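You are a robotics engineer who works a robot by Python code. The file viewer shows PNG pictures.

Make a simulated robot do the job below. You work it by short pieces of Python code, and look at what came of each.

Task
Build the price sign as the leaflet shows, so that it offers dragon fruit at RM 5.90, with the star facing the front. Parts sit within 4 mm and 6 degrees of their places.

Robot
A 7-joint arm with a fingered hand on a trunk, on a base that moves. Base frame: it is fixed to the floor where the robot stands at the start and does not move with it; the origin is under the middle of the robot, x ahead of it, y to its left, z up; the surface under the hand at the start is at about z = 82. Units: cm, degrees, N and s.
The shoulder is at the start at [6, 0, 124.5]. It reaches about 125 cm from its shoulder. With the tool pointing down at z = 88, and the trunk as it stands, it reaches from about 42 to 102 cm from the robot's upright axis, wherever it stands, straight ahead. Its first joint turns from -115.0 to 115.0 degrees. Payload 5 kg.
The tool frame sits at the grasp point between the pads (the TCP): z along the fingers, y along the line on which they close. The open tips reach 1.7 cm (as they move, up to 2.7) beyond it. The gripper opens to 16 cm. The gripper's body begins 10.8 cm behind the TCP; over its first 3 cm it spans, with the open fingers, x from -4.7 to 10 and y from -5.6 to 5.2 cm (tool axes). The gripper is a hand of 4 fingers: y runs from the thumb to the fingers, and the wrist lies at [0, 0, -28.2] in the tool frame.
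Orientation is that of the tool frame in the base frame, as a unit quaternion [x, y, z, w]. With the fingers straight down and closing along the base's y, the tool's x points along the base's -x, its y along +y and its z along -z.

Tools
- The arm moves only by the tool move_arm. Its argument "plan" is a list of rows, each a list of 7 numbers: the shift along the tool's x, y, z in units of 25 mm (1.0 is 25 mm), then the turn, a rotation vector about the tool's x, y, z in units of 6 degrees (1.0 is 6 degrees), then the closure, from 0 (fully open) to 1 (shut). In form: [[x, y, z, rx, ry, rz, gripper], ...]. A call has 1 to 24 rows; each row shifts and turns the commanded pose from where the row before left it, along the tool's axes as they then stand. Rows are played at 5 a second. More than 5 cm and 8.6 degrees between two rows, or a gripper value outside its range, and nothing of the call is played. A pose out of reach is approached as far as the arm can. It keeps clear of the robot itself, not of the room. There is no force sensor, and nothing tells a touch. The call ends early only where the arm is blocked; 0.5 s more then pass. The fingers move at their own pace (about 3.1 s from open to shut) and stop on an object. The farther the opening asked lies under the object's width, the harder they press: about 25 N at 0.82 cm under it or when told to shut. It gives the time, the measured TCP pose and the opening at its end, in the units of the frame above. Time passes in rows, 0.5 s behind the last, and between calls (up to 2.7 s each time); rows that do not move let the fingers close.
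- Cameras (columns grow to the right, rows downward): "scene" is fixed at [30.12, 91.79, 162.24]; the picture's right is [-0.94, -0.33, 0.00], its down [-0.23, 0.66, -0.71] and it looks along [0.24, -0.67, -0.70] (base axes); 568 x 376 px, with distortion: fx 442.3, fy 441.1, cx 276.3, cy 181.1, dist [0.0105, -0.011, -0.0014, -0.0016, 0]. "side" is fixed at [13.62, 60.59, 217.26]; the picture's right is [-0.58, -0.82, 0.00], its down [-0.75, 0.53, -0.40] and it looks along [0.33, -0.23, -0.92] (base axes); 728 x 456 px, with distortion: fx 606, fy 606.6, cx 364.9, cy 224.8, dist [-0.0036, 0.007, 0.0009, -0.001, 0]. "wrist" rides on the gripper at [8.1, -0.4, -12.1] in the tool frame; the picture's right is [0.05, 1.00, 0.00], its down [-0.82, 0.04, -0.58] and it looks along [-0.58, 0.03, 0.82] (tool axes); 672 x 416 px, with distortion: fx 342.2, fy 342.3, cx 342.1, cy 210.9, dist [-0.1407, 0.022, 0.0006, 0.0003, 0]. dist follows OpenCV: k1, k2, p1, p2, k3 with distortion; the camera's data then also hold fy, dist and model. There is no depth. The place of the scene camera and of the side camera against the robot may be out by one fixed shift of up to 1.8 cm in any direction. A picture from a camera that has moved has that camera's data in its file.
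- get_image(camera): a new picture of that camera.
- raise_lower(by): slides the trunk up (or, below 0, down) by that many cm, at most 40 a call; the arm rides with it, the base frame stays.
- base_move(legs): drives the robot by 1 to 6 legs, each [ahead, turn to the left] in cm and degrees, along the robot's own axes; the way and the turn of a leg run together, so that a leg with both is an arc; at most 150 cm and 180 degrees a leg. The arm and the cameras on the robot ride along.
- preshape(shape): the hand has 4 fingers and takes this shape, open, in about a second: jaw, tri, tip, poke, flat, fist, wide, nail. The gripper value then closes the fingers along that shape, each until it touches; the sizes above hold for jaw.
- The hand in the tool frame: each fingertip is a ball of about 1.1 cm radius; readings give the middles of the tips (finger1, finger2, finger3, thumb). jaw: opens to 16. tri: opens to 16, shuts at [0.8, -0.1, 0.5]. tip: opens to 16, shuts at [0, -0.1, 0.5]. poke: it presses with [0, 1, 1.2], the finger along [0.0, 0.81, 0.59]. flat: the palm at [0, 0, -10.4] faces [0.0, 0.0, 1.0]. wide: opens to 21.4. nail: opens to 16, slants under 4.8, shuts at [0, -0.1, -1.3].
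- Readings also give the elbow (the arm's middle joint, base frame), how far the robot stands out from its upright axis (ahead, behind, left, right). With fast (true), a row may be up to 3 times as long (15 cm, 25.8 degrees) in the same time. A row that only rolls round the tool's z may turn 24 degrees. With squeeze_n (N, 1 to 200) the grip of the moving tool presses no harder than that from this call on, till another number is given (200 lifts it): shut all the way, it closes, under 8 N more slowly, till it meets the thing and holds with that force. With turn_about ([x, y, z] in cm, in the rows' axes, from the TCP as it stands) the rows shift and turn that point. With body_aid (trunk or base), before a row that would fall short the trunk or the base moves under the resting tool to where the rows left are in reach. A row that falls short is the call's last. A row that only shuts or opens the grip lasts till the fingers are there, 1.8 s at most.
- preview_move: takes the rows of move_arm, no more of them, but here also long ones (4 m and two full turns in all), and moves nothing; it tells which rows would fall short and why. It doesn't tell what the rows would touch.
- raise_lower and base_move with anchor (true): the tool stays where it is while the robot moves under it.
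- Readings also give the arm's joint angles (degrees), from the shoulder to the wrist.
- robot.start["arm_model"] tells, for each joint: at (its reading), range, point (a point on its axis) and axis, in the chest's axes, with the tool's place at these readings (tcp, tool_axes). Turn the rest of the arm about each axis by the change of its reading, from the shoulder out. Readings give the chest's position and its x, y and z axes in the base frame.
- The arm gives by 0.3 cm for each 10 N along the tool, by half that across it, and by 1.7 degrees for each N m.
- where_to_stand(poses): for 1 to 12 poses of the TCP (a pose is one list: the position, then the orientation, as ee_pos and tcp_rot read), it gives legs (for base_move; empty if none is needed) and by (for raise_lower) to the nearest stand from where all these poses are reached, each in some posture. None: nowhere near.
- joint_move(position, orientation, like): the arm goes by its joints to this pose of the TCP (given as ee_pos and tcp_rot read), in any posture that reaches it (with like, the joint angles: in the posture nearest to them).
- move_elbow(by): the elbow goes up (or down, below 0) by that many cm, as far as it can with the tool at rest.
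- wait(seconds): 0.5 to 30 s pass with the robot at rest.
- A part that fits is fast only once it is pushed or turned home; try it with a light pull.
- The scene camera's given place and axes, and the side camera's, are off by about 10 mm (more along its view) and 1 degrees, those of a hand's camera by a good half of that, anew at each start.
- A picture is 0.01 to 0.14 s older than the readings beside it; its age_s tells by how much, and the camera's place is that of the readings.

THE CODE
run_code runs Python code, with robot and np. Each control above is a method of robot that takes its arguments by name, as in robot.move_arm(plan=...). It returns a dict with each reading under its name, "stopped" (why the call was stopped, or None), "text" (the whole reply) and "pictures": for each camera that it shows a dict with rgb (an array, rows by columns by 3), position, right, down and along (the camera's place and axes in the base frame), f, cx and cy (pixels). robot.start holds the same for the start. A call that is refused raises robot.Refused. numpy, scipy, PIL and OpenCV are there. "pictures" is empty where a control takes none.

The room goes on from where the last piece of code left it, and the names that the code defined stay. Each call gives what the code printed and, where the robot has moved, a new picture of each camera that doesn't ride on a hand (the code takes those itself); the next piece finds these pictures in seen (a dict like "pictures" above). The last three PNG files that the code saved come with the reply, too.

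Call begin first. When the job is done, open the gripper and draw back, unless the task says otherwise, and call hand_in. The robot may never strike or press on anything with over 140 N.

Request:
begin()

```text
The code runs in /workdir/runs/start0.
time_s: 0.0
ee_pos: [69.0, 22.55, 115.62]
tcp_rot: [-0.001, 1.0, 0.0, 0.001]
grip_width: 15.99
shape: jaw
fingertips: [[2.96, 8.98, 0.68], [-0.06, 8.97, 0.71], [-2.96, 8.96, 0.76], [-0.08, -9.23, 0.41]]
joint angles: [-12.1, 27.7, 10.1, 97.9, -5.7, 54.9, -65.6]
elbow: [32.19, 6.56, 166.51]
trunk travel left (down, up): [-60.0, 39.0]
robot x, y, heading: [-0.43, -0.14, -0.0]
stands out: [75.5, 31.0, 35.0, 35.0]
chest position: [-0.03, -0.07, 124.57]
chest axes: [[1.0, 0.0, -0.0001], [0.0, 1.0, -0.0002], [0.0001, 0.0002, 1.0]]
at 0 s; pictures: scene, side
```

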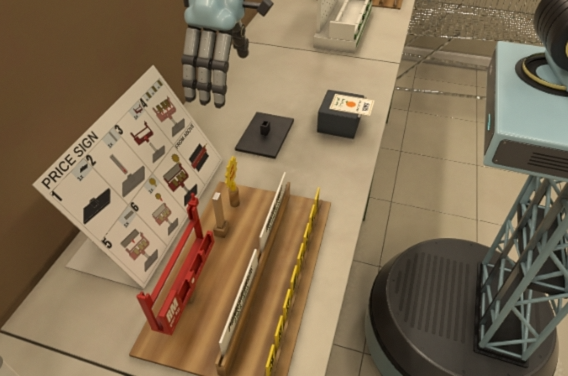

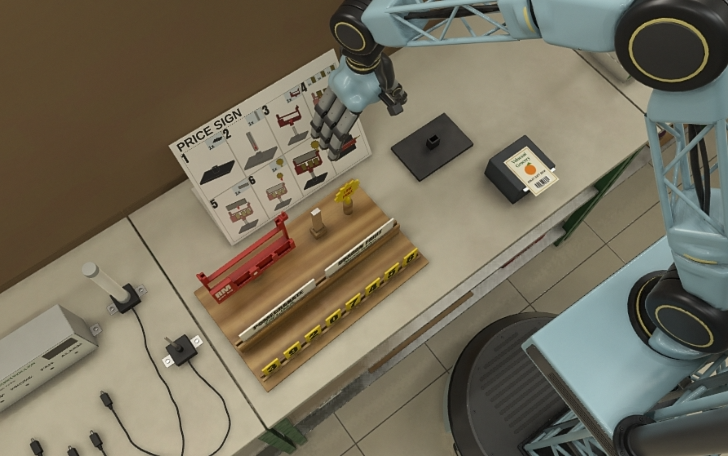

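```python
import cv2, numpy as np
from PIL import Image
print(robot.start.keys())
print(robot.start['arm_model'])
print(robot.start['text'])
r=robot.get_image(camera='wrist')
print(r['text'])
p=r['pictures']['wrist']
print({k:v for k,v in p.items() if k!='rgb'})
Image.fromarray(p['rgb']).resize((1344,832),Image.LANCZOS).save('w.png')
for c in ['scene','side']:
    q=robot.start['pictures'][c]
    print({k:v for k,v in q.items() if k!='rgb'})
    im=Image.fromarray(q['rgb']); im.resize((im.width*5//2,im.height*5//2),Image.LANCZOS).save(c+'.png')
```

```text
dict_keys(['stopped', 'text', 'time_s', 'ee_pos', 'tcp_rot', 'grip_width', 'shape', 'fingertips', 'joint angles', 'elbow', 'trunk travel left (down, up)', 'robot x, y, heading', 'stands out', 'chest position', 'chest axes', 'pictures', 'arm_model'])
{'at': [-12.1, 27.68, 10.09, 97.91, -5.74, 54.91, -65.64], 'range': [[-112.0, 112.0], [-18.0, 155.0], [-147.0, 147.0], [2.0, 147.0], [-164.0, 164.0], [-115.0, 115.0], [-172.0, 172.0]], 'point': [[5.99, -0.02, -9.99], [5.99, -0.02, 0.01], [12.79, 1.44, 13.27], [32.19, 6.36, 42.24], [45.61, 11.96, 37.28], [68.97, 22.53, 19.28], [68.97, 22.53, 12.28]], 'axis': [[0.0001, 0.0002, -1.0], [-0.2096, 0.9778, 0.0001], [0.4542, 0.0972, 0.8856], [-0.358, 0.9302, 0.0815], [0.7456, 0.3373, -0.5747], [-0.4124, 0.911, -0.0003], [0.0003, -0.0002, -1.0]], 'slides': [False, False, False, False, False, False, False], 'tcp': [68.98, 22.53, -8.9], 'tool_axes': [[-1.0, 0.0, -0.0003], [0.0, 1.0, -0.0002], [0.0003, -0.0002, -1.0]]}
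time_s: 0.0
ee_pos: [69.0, 22.55, 115.62]
tcp_rot: [-0.001, 1.0, 0.0, 0.001]
grip_width: 15.99
shape: jaw
fingertips: [[2.96, 8.98, 0.68], [-0.06, 8.97, 0.71], [-2.96, 8.96, 0.76], [-0.08, -9.23, 0.41]]
joint angles: [-12.1, 27.7, 10.1, 97.9, -5.7, 54.9, -65.6]
elbow: [32.19, 6.56, 166.51]
trunk travel left (down, up): [-60.0, 39.0]
robot x, y, heading: [-0.43, -0.14, -0.0]
stands out: [75.5, 31.0, 35.0, 35.0]
chest position: [-0.03, -0.07, 124.57]
chest axes: [[1.0, 0.0, -0.0001], [0.0, 1.0, -0.0002], [0.0001, 0.0002, 1.0]]
taken
{'position': array([ 60.88,  22.25, 127.68]), 'right': array([-5.190e-02,  9.987e-01, -1.000e-04]), 'down': array([0.8153, 0.0424, 0.5774]), 'along': array([ 0.5767,  0.0299, -0.8164]), 'f': 342.2, 'cx': 342.1, 'cy': 210.9, 'fy': 342.3, 'dist': array([-0.1407,  0.022 ,  0.0006,  0.0003,  0.    ]), 'model': 'radial', 'age_s': 0.03}
{'position': array([ 30.12,  91.79, 162.24]), 'right': array([-0.9433, -0.332 ,  0.    ]), 'down': array([-0.2322,  0.6599, -0.7146]), 'along': array([ 0.2372, -0.6741, -0.6995]), 'f': 442.3, 'cx': 276.3, 'cy': 181.1, 'fy': 441.1, 'dist': array([ 0.0105, -0.011 , -0.0014, -0.0016,  0.    ]), 'model': 'radial', 'age_s': 0.049}
{'position': array([ 13.62,  60.59, 217.26]), 'right': array([-0.5756, -0.8177,  0.    ]), 'down': array([-0.7496,  0.5276, -0.3997]), 'along': array([ 0.3269, -0.2301, -0.9166]), 'f': 606.0, 'cx': 364.9, 'cy': 224.8, 'fy': 606.6, 'dist': array([-0.0036,  0.007 ,  0.0009, -0.001 ,  0.    ]), 'model': 'radial', 'age_s': 0.046}
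at 0 s; pictures: w.png, scene.png, side.png
```

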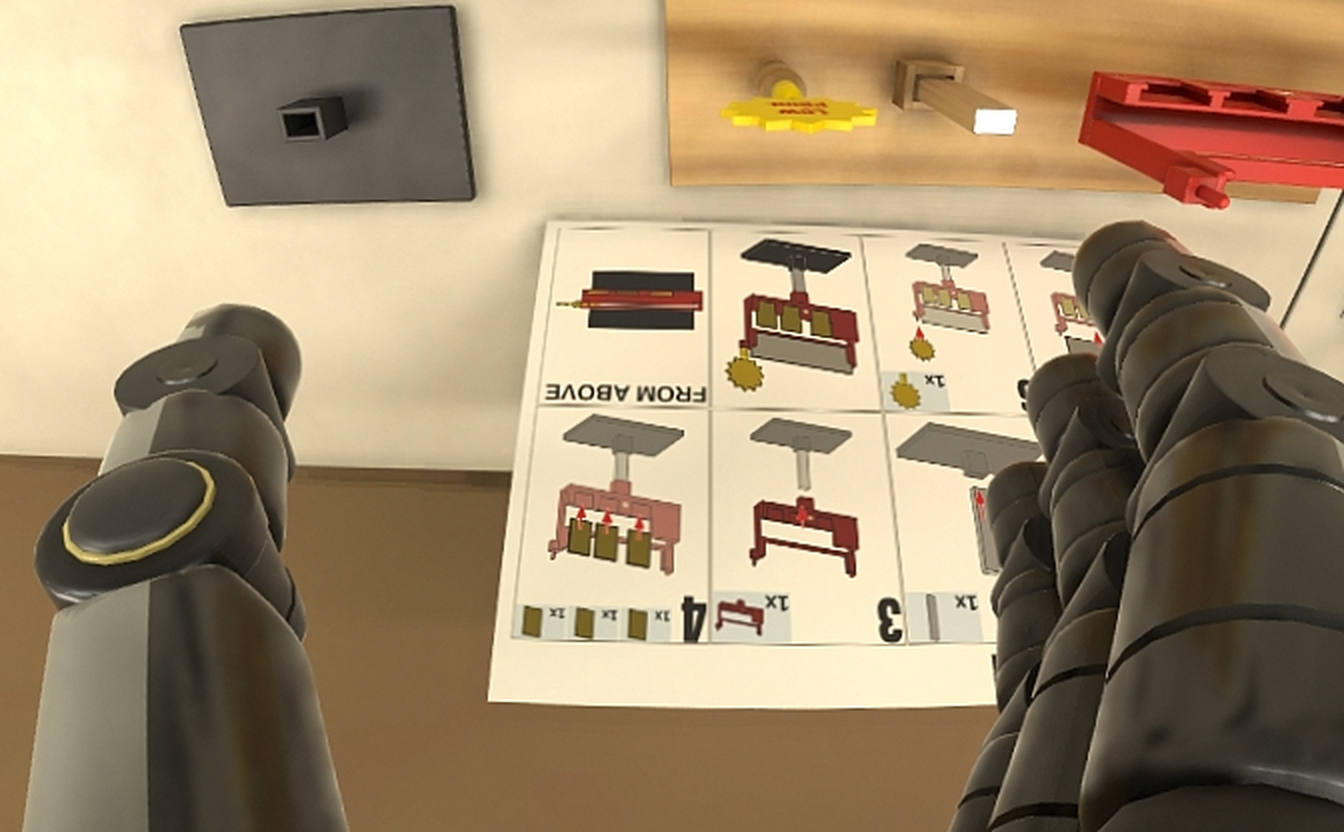

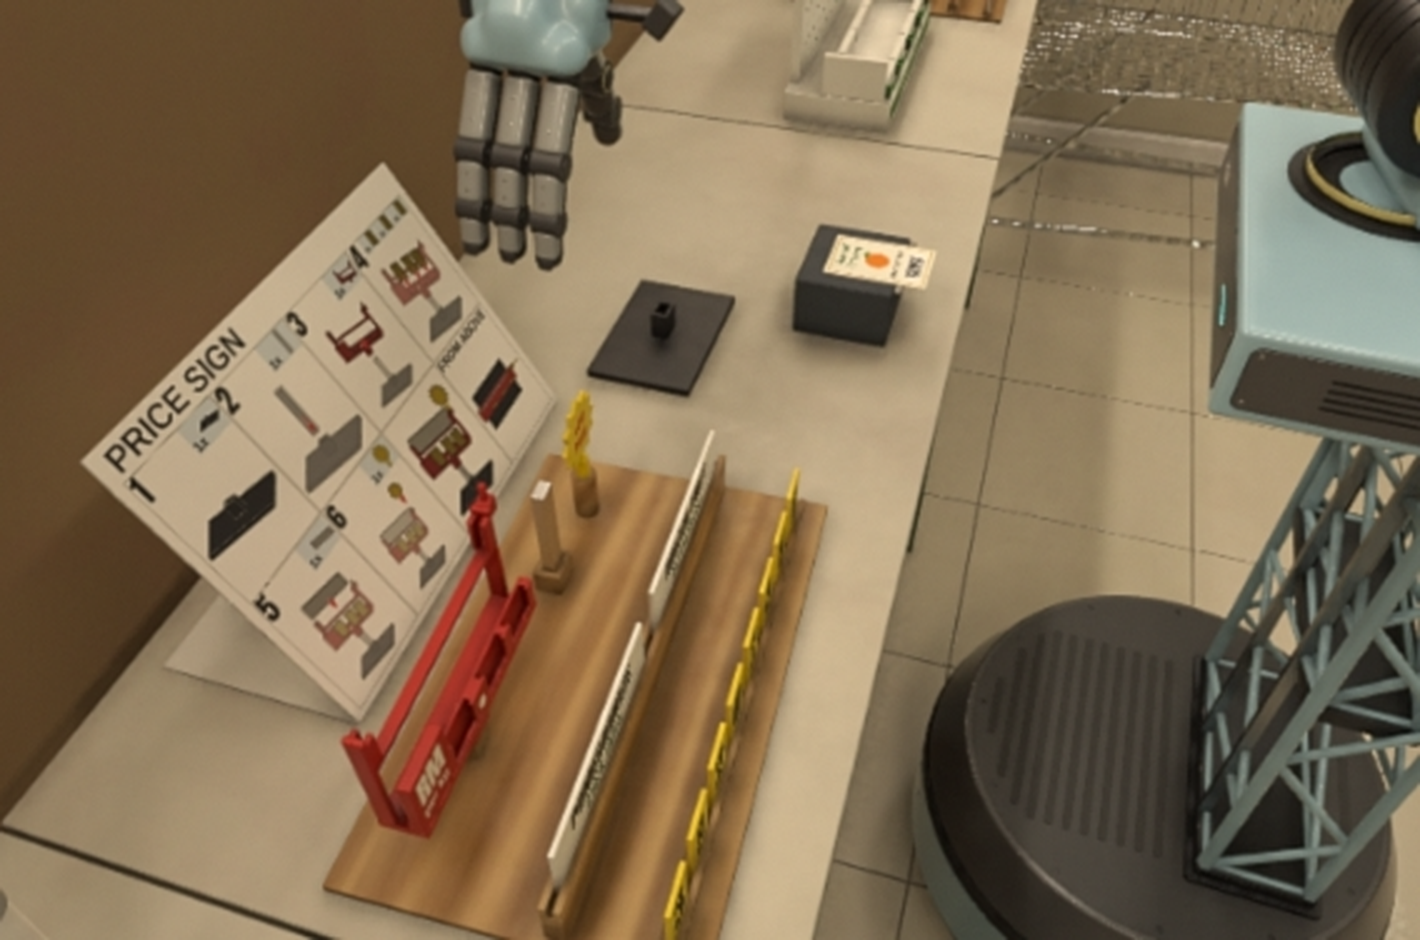

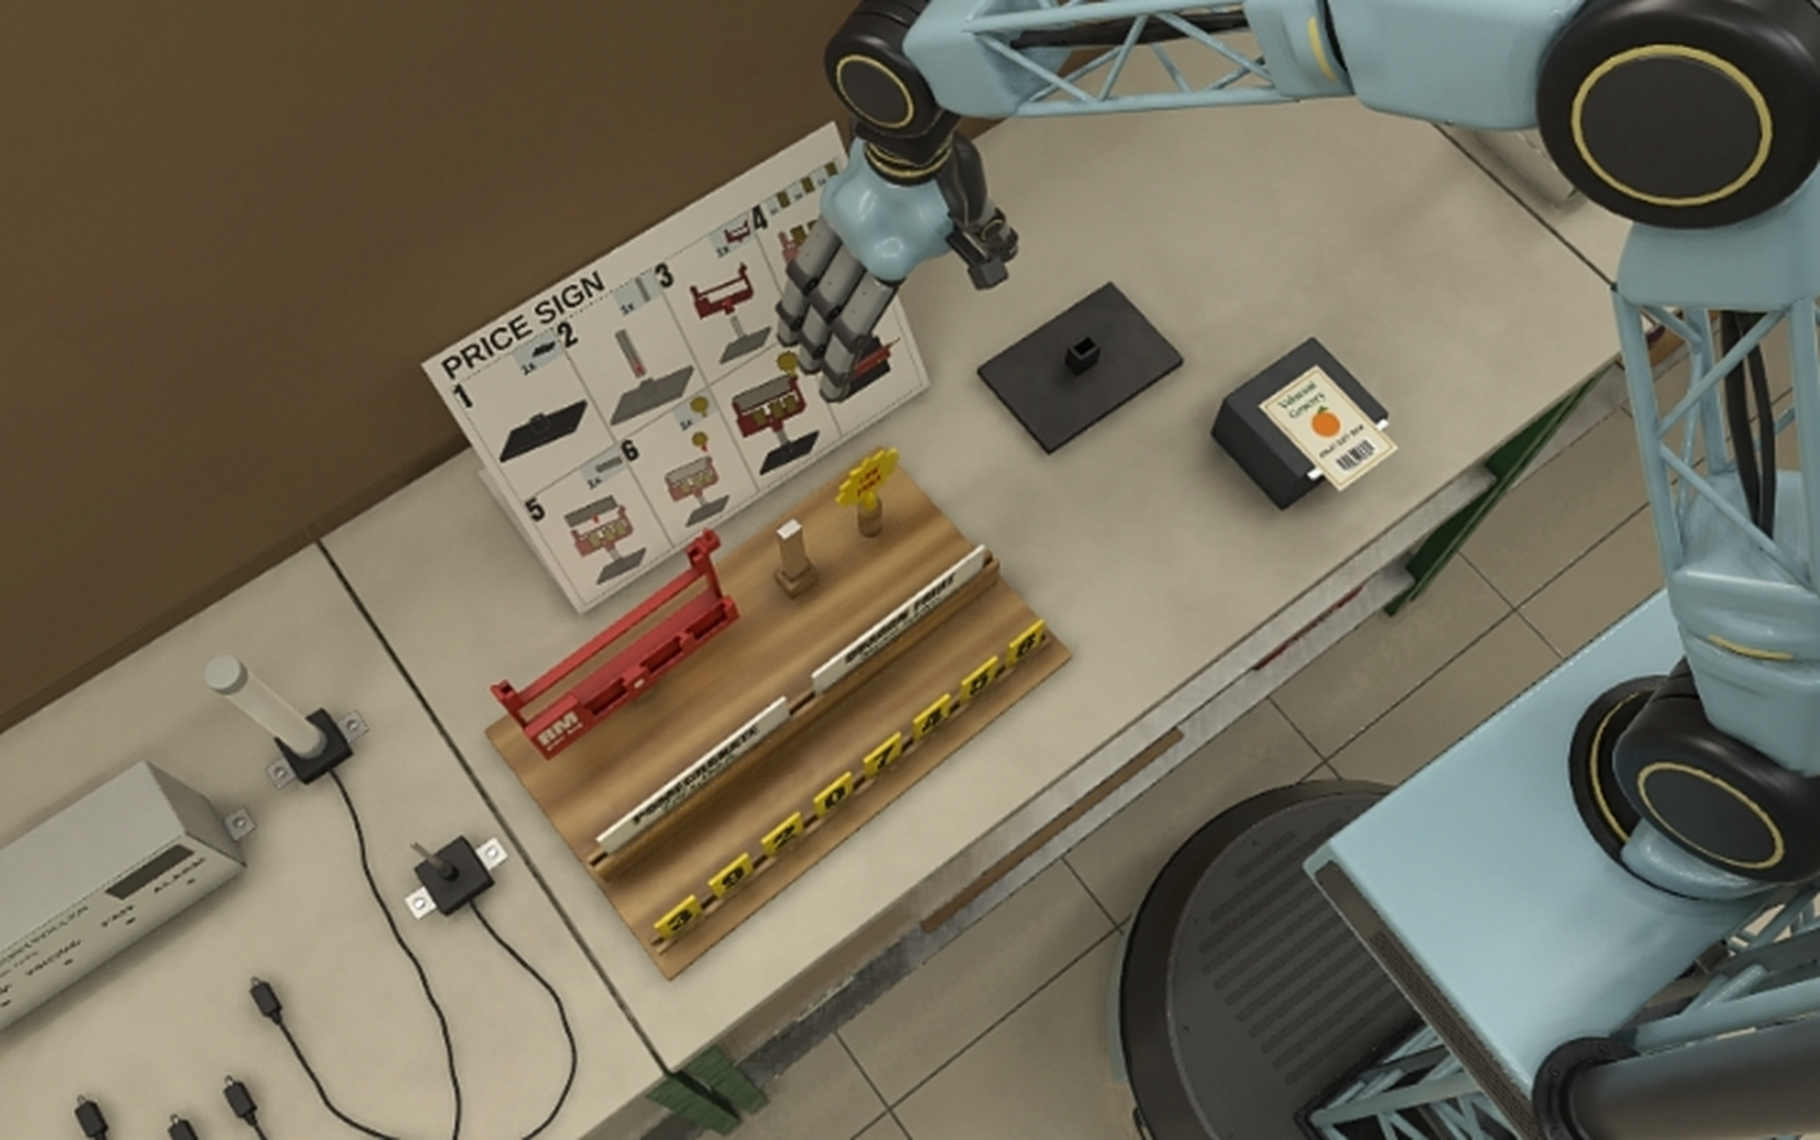

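```python
import cv2, numpy as np, pickle
from PIL import Image, ImageDraw
from scipy.spatial.transform import Rotation as Rot
np.set_printoptions(precision=2,suppress=True,linewidth=160)
def Kof(p): return np.array([[p['f'],0,p['cx']],[0,p['fy'],p['cy']],[0,0,1.]])
def Rof(p): return np.array([p['right'],p['down'],p['along']])
def ray(p,uv):
    n=cv2.undistortPointsIter(np.array(uv,float).reshape(1,1,2),Kof(p),np.array(p['dist'],float),None,None,(3,50,1e-9))[0,0]
    d=Rof(p).T@np.array([n[0],n[1],1.]); return np.array(p['position'],float),d/np.linalg.norm(d)
def onplane(p,uv,z=82.,ax=2):
    o,d=ray(p,uv); return o+d*(z-o[ax])/d[ax]
def proj(p,X):
    X=np.array(X,float).reshape(-1,3); c=(X-p['position'])@Rof(p).T
    uv,_=cv2.projectPoints(c,np.zeros(3),np.zeros(3),Kof(p),np.array(p['dist'],float)); return uv.reshape(-1,2)
def tri(obs):
    A=np.zeros((3,3));b=np.zeros(3)
    for p,uv in obs:
        o,d=ray(p,uv);M=np.eye(3)-np.outer(d,d);A+=M;b+=M@o
    X=np.linalg.solve(A,b)
    return X,[np.round(proj(p,X)[0]-np.array(uv),1) for p,uv in obs]
S0=robot.start['pictures']; W0=p
sc,sd=S0['scene'],S0['side']
def t3(a,b,c=None):
    o=[(sc,np.array(a)/2.5),(sd,np.array(b)/2.5)]
    if c is not None:o.append((W0,np.array(c)/2))
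    return tri(o)
print('post top',t3((541,490),(790,530),(994,121)))
print('socket top',t3((664,308),(1083,344),(301,123)))
print('base c1',t3((588,373),(977,371),(473,198)))
print('base c2',t3((642,282),(1111,283),(227,205)))
print('base c3',t3((735,297),(1183,359),(182,27)))
print('base c4',t3((688,390),(1049,450),(453,7)))
print('frame peg',t3((482,487),(708,534),(1220,201)))
print('frame left top',t3((355,737),(498,686)))
print('tray',t3((826,506),(1070,657)), t3((325,886),(486,733)))
print('leaflet top', t3((382,163),(836,122),(489,701)), t3((82,462),(422,364)))
print('leaflet bottom', t3((557,403),(930,385),(548,222)), t3((358,720),(583,613)))
print('card', t3((713,432),(982,546)), t3((640,625),(785,698)))
print('digit', t3((797,470),(1041,619)))
print('star', t3((583,392),(878,450)))
```

```text
post top (array([64.79, 36.54, 95.93]), [array([-9.3, -1.1]), array([4.4, 1.2]), array([  2.5, -12.1])])
socket top (array([67.52,  1.12, 89.3 ]), [array([-8.3, -1.9]), array([3.4, 3. ]), array([ -3.2, -10.9])])
base c1 (array([72.91,  9.79, 85.54]), [array([-7.8, -2.4]), array([3.6, 2.1]), array([ 0.1, -9.7])])
base c2 (array([73.31, -7.23, 85.81]), [array([-7.2, -2. ]), array([2.6, 2.6]), array([-3.3, -9.4])])
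base c3 (array([62.26, -8.04, 85.23]), [array([-8. , -0.5]), array([3.2, 2.3]), array([ -5.4, -11.3])])
base c4 (array([61.82,  9.23, 85.33]), [array([-8.3, -0.9]), array([3.4, 1.9]), array([ -2.5, -12.1])])
frame peg (array([ 65.49,  43.61, 102.97]), [array([-9.9, -1.1]), array([4.7, 0.8]), array([  4. , -13.2])])
frame left top (array([ 62.81,  64.72, 103.13]), [array([-9.6, -3.6]), array([5.2, 5.8])])
tray (array([42.59, 22.03, 87.75]), [array([-4.8, -2.7]), array([2.5, 5. ])]) (array([66.7 , 68.39, 87.26]), [array([-8. , -3.1]), array([4.2, 5. ])])
leaflet top (array([ 88.6 ,  14.9 , 110.54]), [array([-5.7, -3.1]), array([4. , 4.2]), array([ 0.2, -1.9])]) (array([ 87.96,  55.71, 109.76]), [array([-9.7, -2.3]), array([6.3, 4.2])])
leaflet bottom (array([74.7 , 14.26, 84.53]), [array([-8.1, -2.6]), array([3.8, 2.4]), array([ 0.3, -9.2])]) (array([72.3 , 55.49, 85.97]), [array([-6.9, -2.6]), array([4.1, 4.6])])
card (array([53.07, 24.45, 96.08]), [array([-5.7, -3. ]), array([3.4, 5.5])]) (array([51.4 , 46.17, 96.15]), [array([-6.3, -3.4]), array([3.2, 5.4])])
digit (array([45.46, 23.55, 93.06]), [array([-5.6, -3.1]), array([3.1, 5.7])])
star (array([ 64.05,  27.54, 100.17]), [array([-6.8, -3.3]), array([4.4, 5.9])])
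at 0 s; pictures: none, as the robot has not moved
```

```python
ST={'r':robot.start,'g':0.0}
def pose():
    r=ST['r']; return np.array(r['ee_pos'],float),Rot.from_quat(r['tcp_rot'])
def upd(r):
    if 'ee_pos' in r: ST['r']=r
    if r.get('stopped'): print('STOPPED:',r['stopped'])
    return r
def rows_to(p0,R0,p1,R1,g,step=3.0,astep=7.0):
    p1=np.array(p1,float)
    rv=(R0.inv()*R1).as_rotvec()
    n=int(max(1,np.ceil(np.linalg.norm(p1-p0)/step-1e-9),np.ceil(np.degrees(np.linalg.norm(rv))/astep-1e-9)))
    rows=[];Rc=R0
    for i in range(n):
        d=Rc.inv().apply((p1-p0)/n)/2.5
        rows.append([*map(float,d),*map(float,np.degrees(rv/n)/6),float(g)])
        Rc=Rc*Rot.from_rotvec(rv/n)
    return rows
def play(rows,**kw):
    r=None
    for i in range(0,len(rows),24):
        r=upd(robot.move_arm(plan=rows[i:i+24],**kw))
        if r.get('stopped'): break
    return r
def goto(p1,R1=None,g=None,step=3.0,astep=7.0,v=True,**kw):
    p0,R0=pose()
    if R1 is None:R1=R0
    if g is None:g=ST['g']
    ST['g']=g
    r=play(rows_to(p0,R0,p1,R1,g,step,astep),**kw)
    p,R=pose()
    if v: print('at',p,'err',p-np.array(p1),'ang',np.degrees((R*R1.inv()).as_rotvec()),'w',r['grip_width'],'t',r['time_s'])
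    return r
RD=Rot.from_quat([0,1,0,0])
def ori(yaw=0,pitch=0,roll=0):
    # pitch>0: fingers lean forward (+x) ; yaw about base z applied last; roll about the tool z
    return Rot.from_euler('z',yaw,degrees=True)*Rot.from_euler('y',-pitch,degrees=True)*RD*Rot.from_euler('z',roll,degrees=True)
PICS={}
def snap(name,save=True,sc=2,flip=True):
    p=robot.get_image(camera='wrist')['pictures']['wrist']
    p=dict(p); p['tcp'],p['R']=pose(); p['tips']=np.array(ST['r']['fingertips']); p['w']=ST['r']['grip_width']
    PICS[name]=p
    if save:
        im=Image.fromarray(p['rgb']).resize((672*sc,416*sc),Image.LANCZOS)
        if flip: im=im.rotate(180)
        im.save(name+'.png')
    return p
W0=dict(W0);W0['tcp'],W0['R']=pose();PICS['w0']=W0
r=goto([62,33,118],ori(0,15))
print(r['text'])
snap('a1')
r=goto([50,45,108],ori(0,5))
snap('a2')
```

```text
at [ 61.99  33.17 117.94] err [-0.01  0.17 -0.06] ang [ 0.04  0.07 -0.34] w 15.99 t 1.6
time_s: 1.6
ee_pos: [61.99, 33.17, 117.94]
tcp_rot: [0.003, 0.992, 0.0, 0.13]
grip_width: 15.99
shape: jaw
fingertips: [[2.96, 9.01, 0.61], [-0.03, 8.96, 0.64], [-3.03, 8.96, 0.55], [-0.08, -9.23, 0.41]]
joint angles: [-27.8, 18.9, 7.9, 109.6, -17.4, 40.6, -42.5]
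elbow: [23.68, 10.19, 170.29]
joints allow a turn about the tool's z of: [280.0, -170.0]
trunk travel left (down, up): [-60.0, 39.0]
robot x, y, heading: [-0.42, -0.14, -0.0]
stands out: [66.5, 31.0, 43.5, 35.0]
chest position: [0.01, -0.09, 124.57]
chest axes: [[1.0, -0.0002, -0.0004], [0.0002, 1.0, 0.0], [0.0004, 0.0, 1.0]]
at [ 49.86  44.72 107.99] err [-0.14 -0.28 -0.01] ang [-0.13 -0.04  0.34] w 15.99 t 3.5
at 3 s; pictures: scene, side, a1.png, a2.png
```

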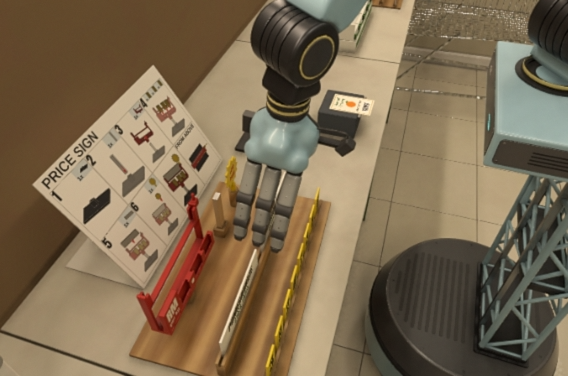

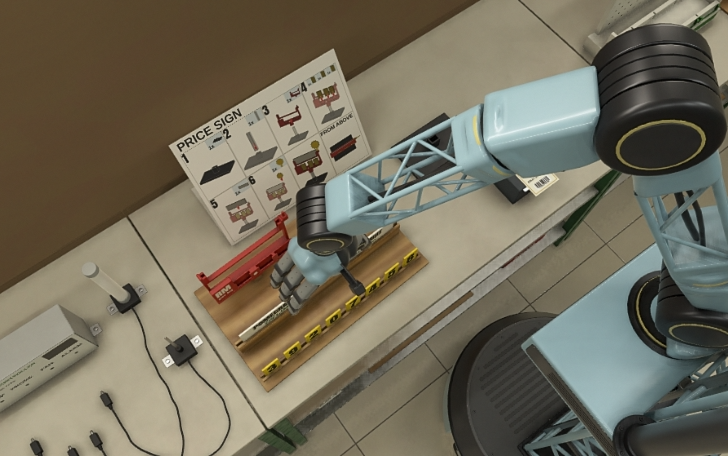

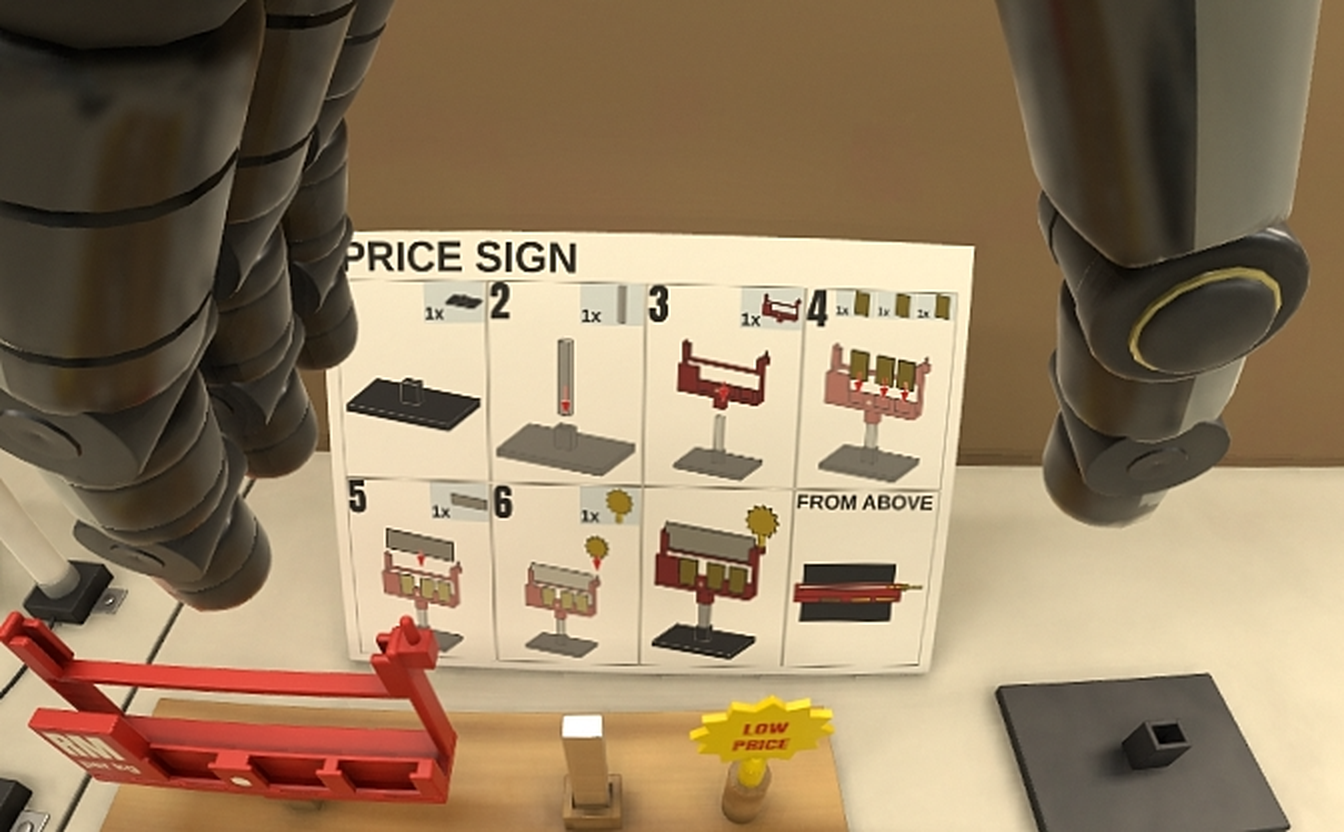

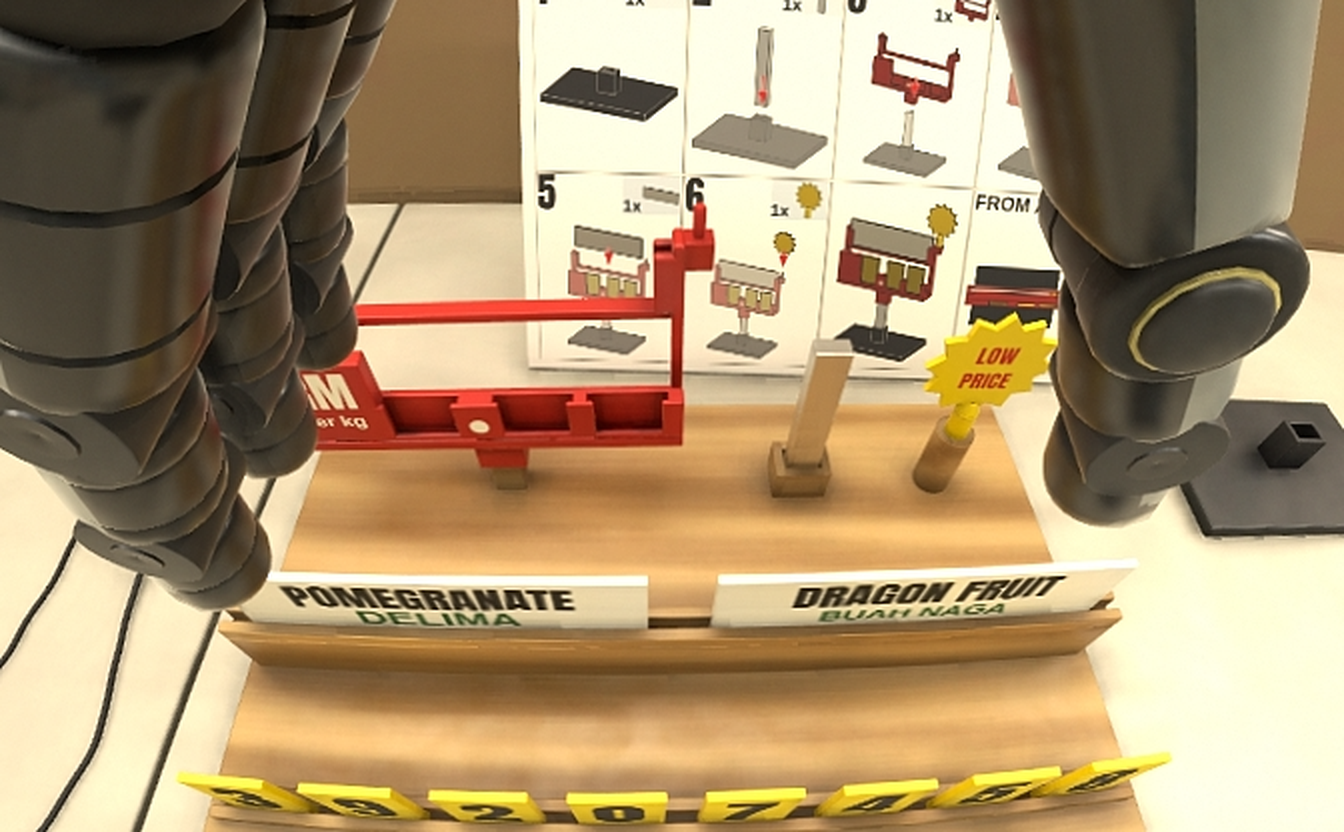

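```python
def settle(t=0.5): return upd(robot.wait(seconds=t))
def look(name,p1,R1,save=False,**kw):
    goto(p1,R1,v=False,**kw); r=settle(0.6); print(name,pose()[0],r['joint angles']); return snap(name,save)
look('b1',[50,45,108],ori(0,5))
look('b2',[44,42,106],ori(0,-5),True)
look('b3',[50,28,110],ori(0,0,20))
look('b4',[56,12,108],ori(0,0,-20),True)
look('b5',[60,3,102],ori(0,0,0),True)
look('b6',[62,15,115],ori(0,-10,-45))
look('b7',[62,30,116],ori(0,0,-90))
look('b8',[60,40,116],ori(0,10,-10))
look('b9',[60,45,116],ori(0,0,45))
look('b10',[60,35,116],ori(0,0,90))
```

```text
b1 [ 50.15  45.05 107.84] [-37.5, 27.8, 12.1, 109.7, -14.4, 40.5, -30.9]
b2 [ 43.88  42.08 105.94] [-31.8, 27.1, 17.5, 115.0, -6.3, 42.3, -37.3]
b3 [ 50.27  27.89 110.29] [-22.8, 17.9, 10.7, 121.9, -4.9, 41.0, -33.5]
b4 [ 55.77  12.11 108.04] [-1.3, 19.2, 14.3, 124.4, -8.2, 37.3, -88.4]
b5 [ 60.11   3.06 101.89] [3.6, 27.1, 7.9, 121.4, -6.0, 32.0, -81.4]
b6 [ 61.81  14.72 115.2 ] [3.7, 24.9, 22.0, 105.5, -7.4, 60.7, -113.7]
b7 [ 62.08  30.33 116.13] [-2.7, 27.4, 33.2, 102.8, -17.5, 55.0, -136.6]
b8 [ 60.03  39.87 115.78] [-28.6, 24.5, 13.3, 103.9, -16.7, 45.8, -49.0]
b9 [ 59.91  45.   115.83] [-37.2, 30.6, 3.6, 92.2, -2.4, 57.0, -3.3]
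b10 [ 60.02  35.04 116.12] [-38.1, 24.6, -6.7, 101.9, 3.6, 53.5, 29.9]
at 26 s; pictures: scene, side, b2.png, b4.png, b5.png
```

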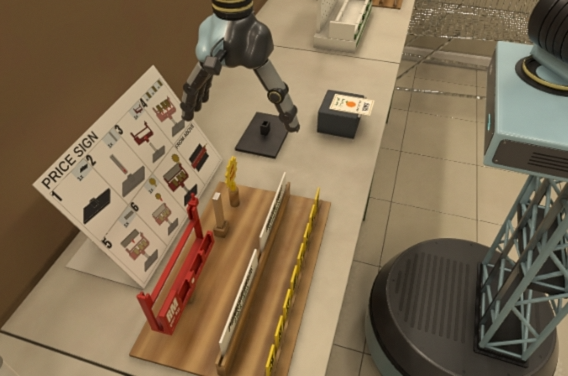

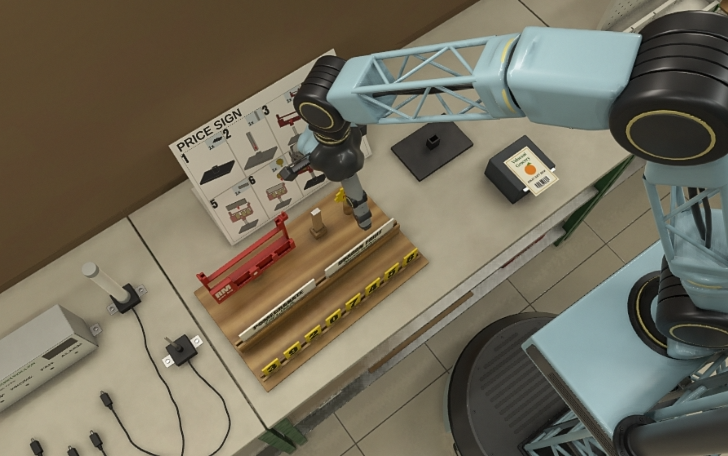

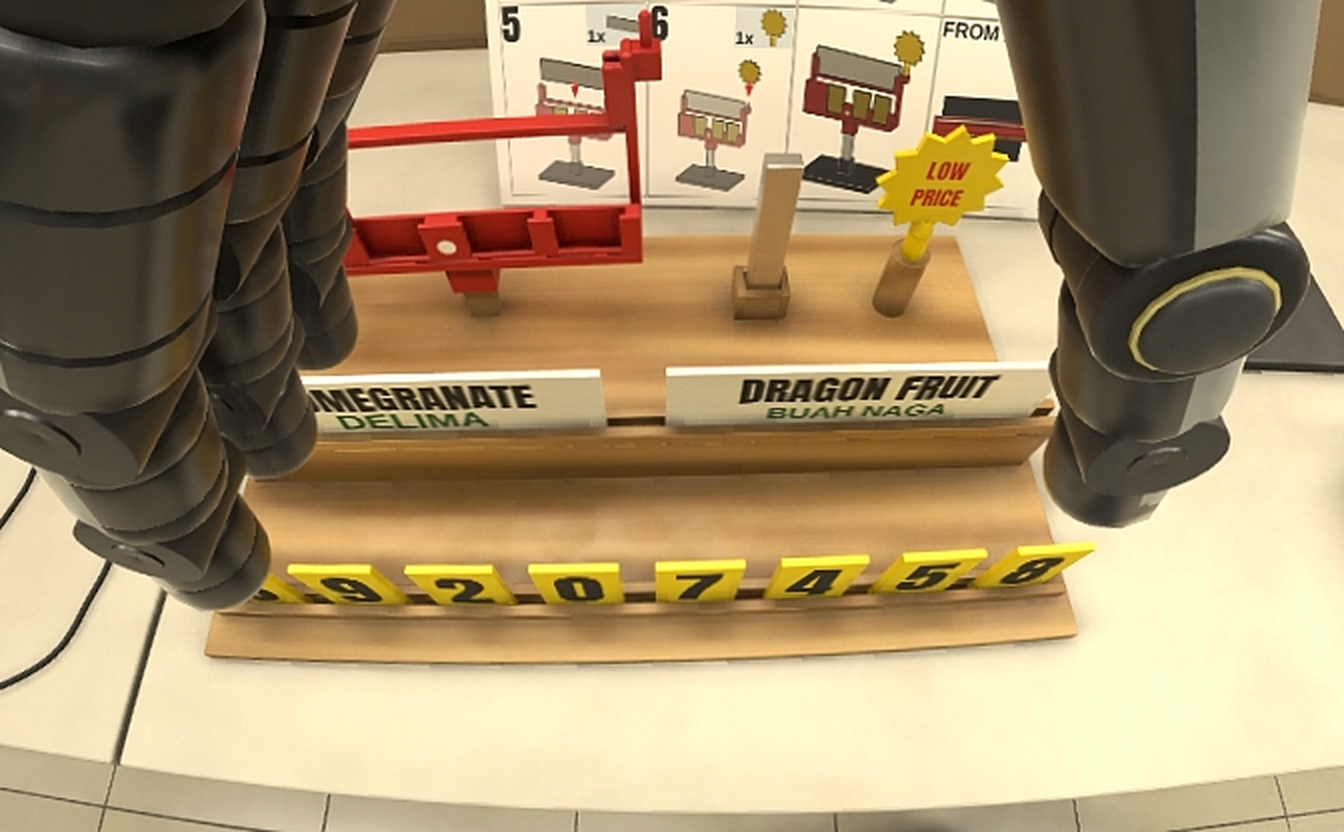

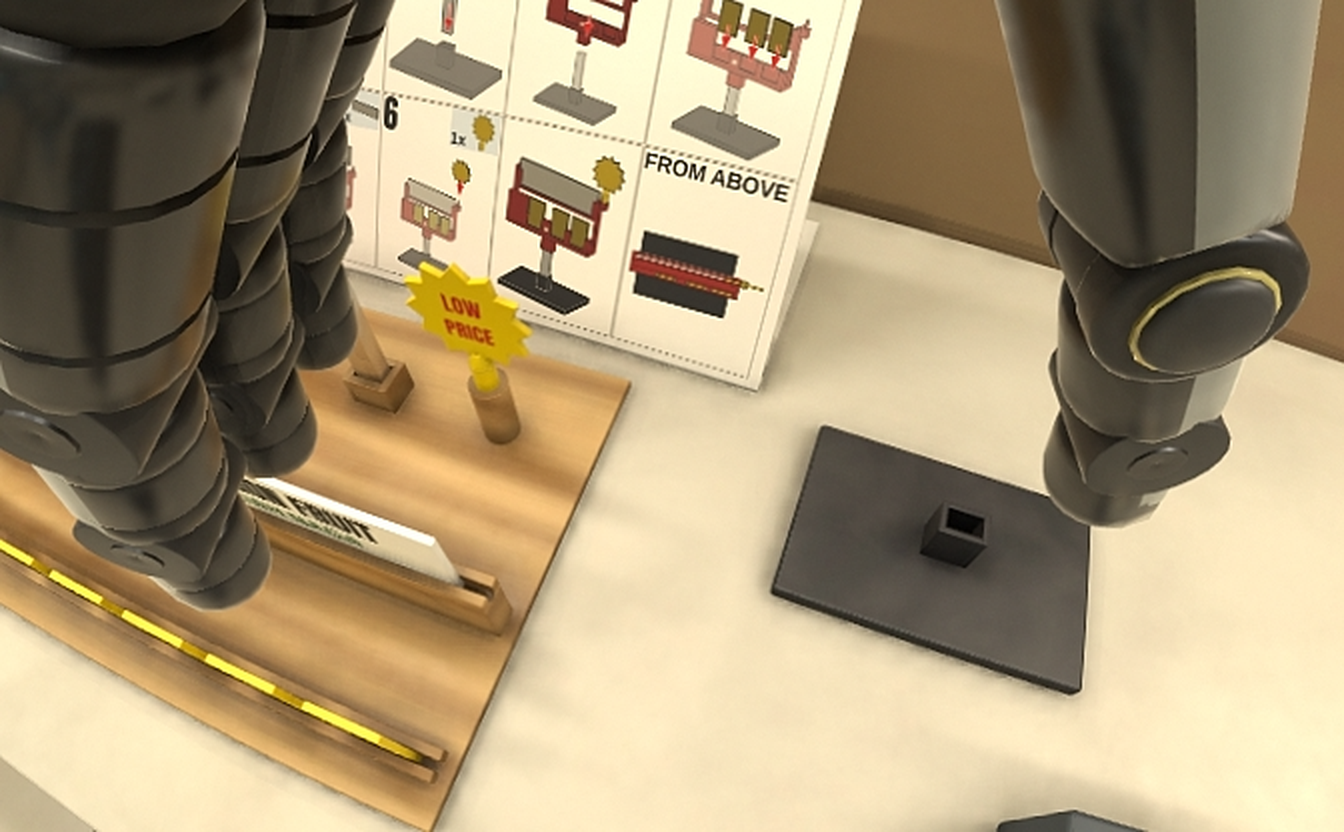

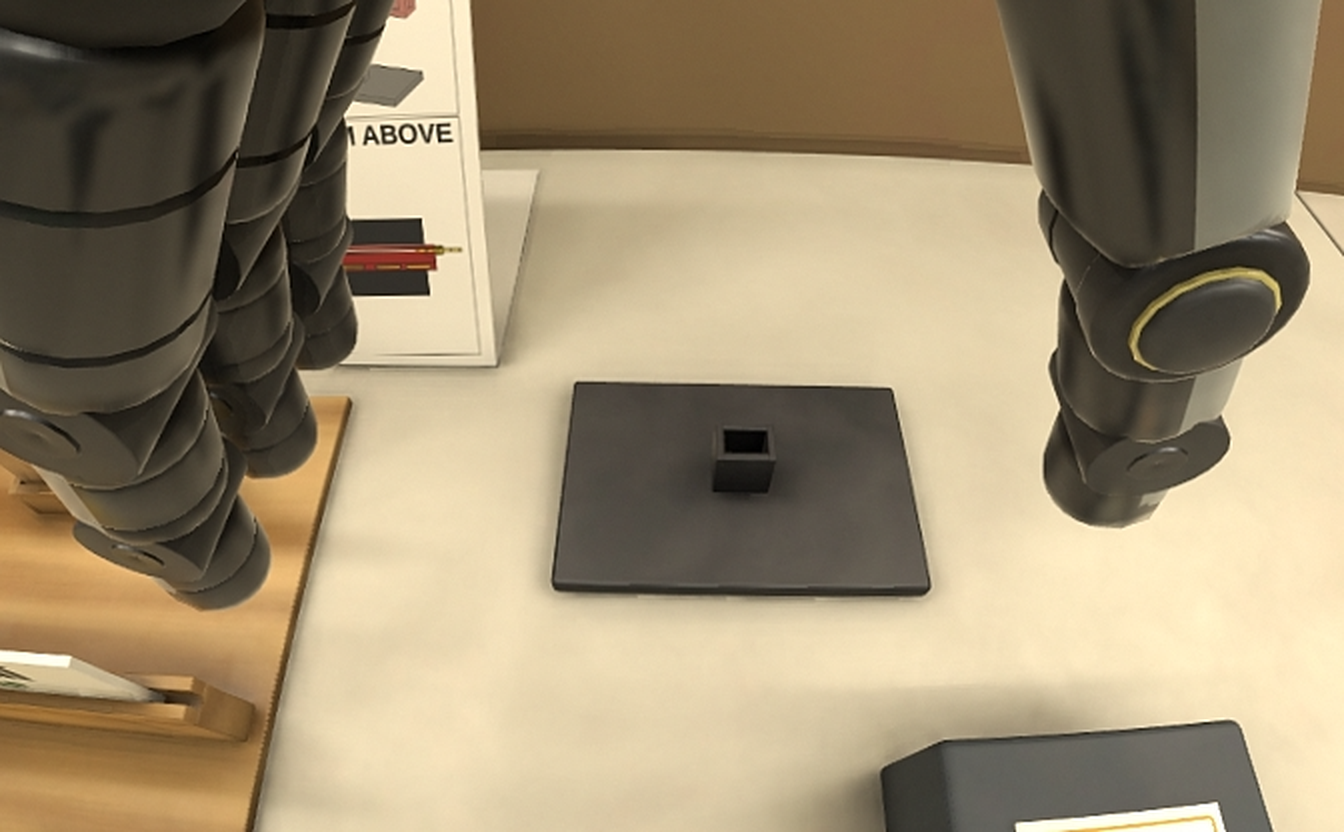

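```python
from scipy.optimize import least_squares
import itertools,time
names=['w0']+['b%d'%i for i in range(1,11)]
stack=np.stack([PICS[n]['rgb'].astype(float).mean(2) for n in names])
mask=np.ones((416,672),np.uint8)*255
for poly in ([(0,0),(410,0),(370,130),(370,380),(330,480),(280,620),(160,620),(0,500)],[(980,0),(1344,0),(1344,320),(1240,500),(1130,540),(1030,510),(1025,200)]):
    pts=np.array([(671.5-x/2,415.5-y/2) for x,y in poly]).astype(np.int32); cv2.fillPoly(mask,[pts],0)
sift=cv2.SIFT_create(nfeatures=3000,contrastThreshold=0.02,enable_precise_upscale=True)
F={}
for n in names:
    g=cv2.cvtColor(PICS[n]['rgb'],cv2.COLOR_RGB2GRAY)
    k,d=sift.detectAndCompute(g,mask); F[n]=(np.array([x.pt for x in k]),d)
def normpts(p,uv): return cv2.undistortPointsIter(np.array(uv,float).reshape(-1,1,2),Kof(p),np.array(p['dist'],float),None,None,(3,50,1e-9))[:,0]
bf=cv2.BFMatcher()
M=[]
for a,b in itertools.combinations(names,2):
    m=bf.knnMatch(F[a][1],F[b][1],k=2)
    g=[x for x,y in m if x.distance<0.7*y.distance]
    if len(g)<8: continue
    ua=F[a][0][[x.queryIdx for x in g]];ub=F[b][0][[x.trainIdx for x in g]]
    na=normpts(PICS[a],ua);nb=normpts(PICS[b],ub)
    M.append((a,b,np.c_[na,np.ones(len(na))],np.c_[nb,np.ones(len(nb))]))
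print([(a,b,len(x)) for a,b,x,y in M])
def campose(p,x):
    Rn=Rot.from_matrix(Rof(p).T).as_matrix()
    return np.array(p['position'])+Rn@x[:3], Rn@Rot.from_rotvec(np.radians(x[3:6])).as_matrix()
def epi(x):
    out=[]
    for a,b,na,nb in M:
        oa,Ra=campose(PICS[a],x);ob,Rb=campose(PICS[b],x)
        da=na@Ra.T;db=nb@Rb.T;t=(ob-oa);t/=np.linalg.norm(t)
        e=np.einsum('ij,ij->i',np.cross(t,da),db)
        la=(np.cross(t,db)@Ra)[:,:2];lb=(np.cross(t,da)@Rb)[:,:2]
        out.append(342*e/np.sqrt((la**2).sum(1)+(lb**2).sum(1)))
    return np.concatenate(out)
x=np.zeros(6)
print(np.median(abs(epi(x))))
for s in (3,1,0.4):
    sol=least_squares(epi,x,loss='cauchy',f_scale=s);x=sol.x;print(x,np.median(abs(epi(x))))
HE=x.copy()
J=sol.jac;print('sd',np.sqrt(np.diag(np.linalg.inv(J.T@J)))*0.3)
e=epi(x);i=0
for a,b,na,nb in M:
    ee=e[i:i+len(na)];i+=len(na);print(a,b,len(na),round(np.median(ee),2),round(np.median(abs(ee)),2),end=' | ')
```

```text
[('w0', 'b1', 72), ('w0', 'b2', 44), ('w0', 'b3', 76), ('w0', 'b4', 77), ('w0', 'b5', 31), ('w0', 'b6', 117), ('w0', 'b7', 110), ('w0', 'b8', 103), ('w0', 'b9', 101), ('w0', 'b10', 49), ('b1', 'b2', 117), ('b1', 'b3', 64), ('b1', 'b4', 46), ('b1', 'b5', 24), ('b1', 'b6', 59), ('b1', 'b7', 49), ('b1', 'b8', 88), ('b1', 'b9', 74), ('b1', 'b10', 30), ('b2', 'b3', 33), ('b2', 'b4', 28), ('b2', 'b5', 12), ('b2', 'b6', 15), ('b2', 'b7', 30), ('b2', 'b8', 44), ('b2', 'b9', 38), ('b2', 'b10', 29), ('b3', 'b4', 101), ('b3', 'b5', 37), ('b3', 'b6', 76), ('b3', 'b7', 55), ('b3', 'b8', 69), ('b3', 'b9', 56), ('b3', 'b10', 42), ('b4', 'b5', 47), ('b4', 'b6', 115), ('b4', 'b7', 45), ('b4', 'b8', 59), ('b4', 'b9', 56), ('b4', 'b10', 29), ('b5', 'b6', 12), ('b6', 'b7', 92), ('b6', 'b8', 75), ('b6', 'b9', 67), ('b6', 'b10', 32), ('b7', 'b8',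 93), ('b7', 'b9', 77), ('b7', 'b10', 58), ('b8', 'b9', 121), ('b8', 'b10', 60), ('b9', 'b10', 97)]
2.511407551644393
[ 0.28  0.15  1.15  0.31  0.   -0.46] 0.7580726800478839
[ 0.33  0.01  1.18  0.16 -0.07 -0.47] 0.7376227891916005
[ 0.3   0.09  1.11  0.22 -0.01 -0.49] 0.7513011007821763
sd [0.01 0.02 0.03 0.02 0.02 0.01]
w0 b1 72 0.13 0.77 | w0 b2 44 -1.04 8.23 | w0 b3 76 0.1 0.33 | w0 b4 77 -0.08 0.25 | w0 b5 31 45.74 67.98 | w0 b6 117 0.28 0.33 | w0 b7 110 0.04 0.55 | w0 b8 103 -0.13 0.39 | w0 b9 101 0.27 0.54 | w0 b10 49 -0.68 4.22 | b1 b2 117 -0.67 1.05 | b1 b3 64 0.43 0.7 | b1 b4 46 -0.33 0.48 | b1 b5 24 3.92 19.75 | b1 b6 59 0.41 0.71 | b1 b7 49 -0.08 0.44 | b1 b8 88 0.22 0.27 | b1 b9 74 -0.05 0.33 | b1 b10 30 0.66 1.07 | b2 b3 33 -0.63 0.69 | b2 b4 28 -0.93 2.27 | b2 b5 12 -47.51 67.61 | b2 b6 15 -0.43 30.01 | b2 b7 30 -1.3 1.85 | b2 b8 44 -1.05 1.1 | b2 b9 38 -0.55 0.63 | b2 b10 29 -0.48 1.01 | b3 b4 101 -0.78 0.84 | b3 b5 37 -0.05 17.29 | b3 b6 76 0.24 0.4 | b3 b7 55 -0.01 0.82 | b3 b8 69 0.34 0.47 | b3 b9 56 0.71 1.04 | b3 b10 42 0.68 1.72 | b4 b5 47 0.41 2.46 | b4 b6 115 0.38 0.6 | b4 b7 45 0.35 0.37 | b4 b8 59 -0.41 0.64 | b4 b9 56 0.01 0.3 | b4 b10 29 -0.69 32.77 | b5 b6 12 -0.19 1.28 | b6 b7 92 0.64 0.78 | b6 b8 75 0.1 0.31 | b6 b9 67 0.56 0.67 | b6 b10 32 12.94 40.28 | b7 b8 93 -0.57 0.73 | b7 b9 77 -0.2 0.43 | b7 b10 58 -0.68 1.53 | b8 b9 121 0.38 0.46 | b8 b10 60 0.28 0.45 | b9 b10 97 0.83 1.96 |
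at 26 s; pictures: none, as the robot has not moved
```

```python
from scipy.sparse import lil_matrix
def build_tracks(names,x,thr=2.5):
    for n in names:
        if n not in F:
            g=cv2.cvtColor(PICS[n]['rgb'],cv2.COLOR_RGB2GRAY)
            k,d=sift.detectAndCompute(g,PICS[n].get('mask',mask)); F[n]=(np.array([x_.pt for x_ in k]),d)
    par={}
    def find(a):
        while par.setdefault(a,a)!=a: a=par[a]
        return a
    for a,b in itertools.combinations(names,2):
        m=bf.knnMatch(F[a][1],F[b][1],k=2)
        g=[u for u,v in m if u.distance<0.72*v.distance]
        if len(g)<6: continue
        ua=F[a][0][[u.queryIdx for u in g]];ub=F[b][0][[u.trainIdx for u in g]]
        na=np.c_[normpts(PICS[a],ua),np.ones(len(g))];nb=np.c_[normpts(PICS[b],ub),np.ones(len(g))]
        oa,Ra=campose(PICS[a],x);ob,Rb=campose(PICS[b],x)
        da=na@Ra.T;db=nb@Rb.T;t=(ob-oa);t/=np.linalg.norm(t)
        e=np.einsum('ij,ij->i',np.cross(t,da),db)
        la=(np.cross(t,db)@Ra)[:,:2];lb=(np.cross(t,da)@Rb)[:,:2]
        e=342*e/np.sqrt((la**2).sum(1)+(lb**2).sum(1))
        for i in np.where(abs(e)<thr)[0]:
            par[find((a,tuple(np.round(ua[i],2))))]=find((b,tuple(np.round(ub[i],2))))
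    T={}
    for k in list(par): T.setdefault(find(k),[]).append(k)
    out=[]
    for t in T.values():
        if len(t)<3 or len(set(a for a,_ in t))<len(t): continue
        X,res=tri([(fix(PICS[a],x),u) for a,u in t])
        if np.abs(res).max()<3.5 and 30<X[0]<110 and X[2]>78: out.append((X,t))
    return out
def fix(p,x=None):
    if x is None:x=HE
    o,R=campose(p,x);q=dict(p);q['position']=o;q['right'],q['down'],q['along']=R.T;return q
def BA(names,tracks,x0,sp=0.04,sa=0.08):
    nv=len(names);idx={n:i for i,n in enumerate(names)}
    ov=[];op=[];on=[]
    for j,(X,t) in enumerate(tracks):
        for a,u in t: ov.append(idx[a]);op.append(j);on.append(normpts(PICS[a],u)[0])
    ov=np.array(ov);op=np.array(op);on=np.array(on)
    def f(z):
        x=z[:6];dv=z[6:6+6*nv].reshape(-1,6);P=z[6+6*nv:].reshape(-1,3)
        C=[campose(PICS[n],x+dv[i]) for i,n in enumerate(names)]
        O=np.array([c[0] for c in C]);R=np.array([c[1] for c in C])
        c=np.einsum('nij,ni->nj',R[ov],P[op]-O[ov])
        r=342*(c[:,:2]/c[:,2:]-on)/0.35
        r=r/np.sqrt(np.sqrt(1+(r**2).sum(1,keepdims=True)/2))
        return np.r_[r.ravel(),(dv/np.array([sp]*3+[sa]*3)).ravel()]
    z=np.r_[x0,np.zeros(6*nv),np.array([X for X,t in tracks]).ravel()]
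    S=lil_matrix((2*len(ov)+6*nv,len(z)),dtype=int)
    for k in range(len(ov)):
        S[2*k:2*k+2,:6]=1;S[2*k:2*k+2,6+6*ov[k]:12+6*ov[k]]=1;S[2*k:2*k+2,6+6*nv+3*op[k]:9+6*nv+3*op[k]]=1
    for k in range(6*nv):S[2*len(ov)+k,6+k]=1
    from scipy.optimize._numdiff import approx_derivative,group_columns
    import scipy.sparse as sps, scipy.sparse.linalg as spl
    S=S.tocsr();G=group_columns(S)
    for it in range(15):
        J=approx_derivative(f,z,method='2-point',abs_step=1e-5,sparsity=(S,G)).tocsc();r=f(z)
        H=(J.T@J).tocsc();z=z-spl.spsolve(H+1e-6*sps.eye(len(z)),J.T@r)
    cov=spl.spsolve(H,np.eye(len(z))[:,:6])[:6]
    print('rms',np.sqrt((f(z)**2).mean()),'sd',np.sqrt(np.diag(cov)))
    return z[:6],z[6:6+6*nv].reshape(-1,6),z[6+6*nv:].reshape(-1,3)
tr=build_tracks(names,HE);print(len(tr))
x,dv,P=BA(names,tr,HE);print(x);print(dv)
HE=x
# fingertip check
p=fix(PICS['b5']);im=Image.fromarray(p['rgb']).resize((1344,832),Image.LANCZOS);d=ImageDraw.Draw(im)
for t in p['tips']:
    X=p['tcp']+p['R'].apply(t);v=X-p['position'];v/=np.linalg.norm(v);a=np.cross(v,[0,0,1]);a/=np.linalg.norm(a);b=np.cross(v,a)
    uv=proj(p,[X+1.1*(np.cos(s)*a+np.sin(s)*b) for s in np.linspace(0,6.29,40)])*2+0.5
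    d.line([tuple(u) for u in uv],fill=(0,255,0))
im.rotate(180).save('chk.png')
```

```text
189
rms 0.6965191491657226 sd [0.04 0.14 0.19 0.05 0.06 0.07]
[ 0.46 -0.06  1.23  0.08 -0.2  -0.46]
[[ 0.02  0.01 -0.   -0.   -0.03  0.02]
 [ 0.01 -0.   -0.02  0.01  0.04 -0.06]
 [-0.04 -0.02  0.02  0.07 -0.09  0.03]
 [ 0.01 -0.02  0.01  0.07  0.08  0.02]
 [ 0.02  0.03 -0.01 -0.06 -0.   -0.04]
 [-0.01 -0.    0.   -0.01  0.   -0.01]
 [ 0.   -0.03 -0.02 -0.01  0.03  0.12]
 [-0.03  0.05 -0.06 -0.07 -0.09 -0.03]
 [ 0.01 -0.02  0.    0.01  0.02  0.01]
 [ 0.03  0.01  0.05 -0.02  0.08 -0.01]
 [-0.03 -0.01  0.03  0.01 -0.04 -0.06]]
at 26 s; pictures: chk.png
```

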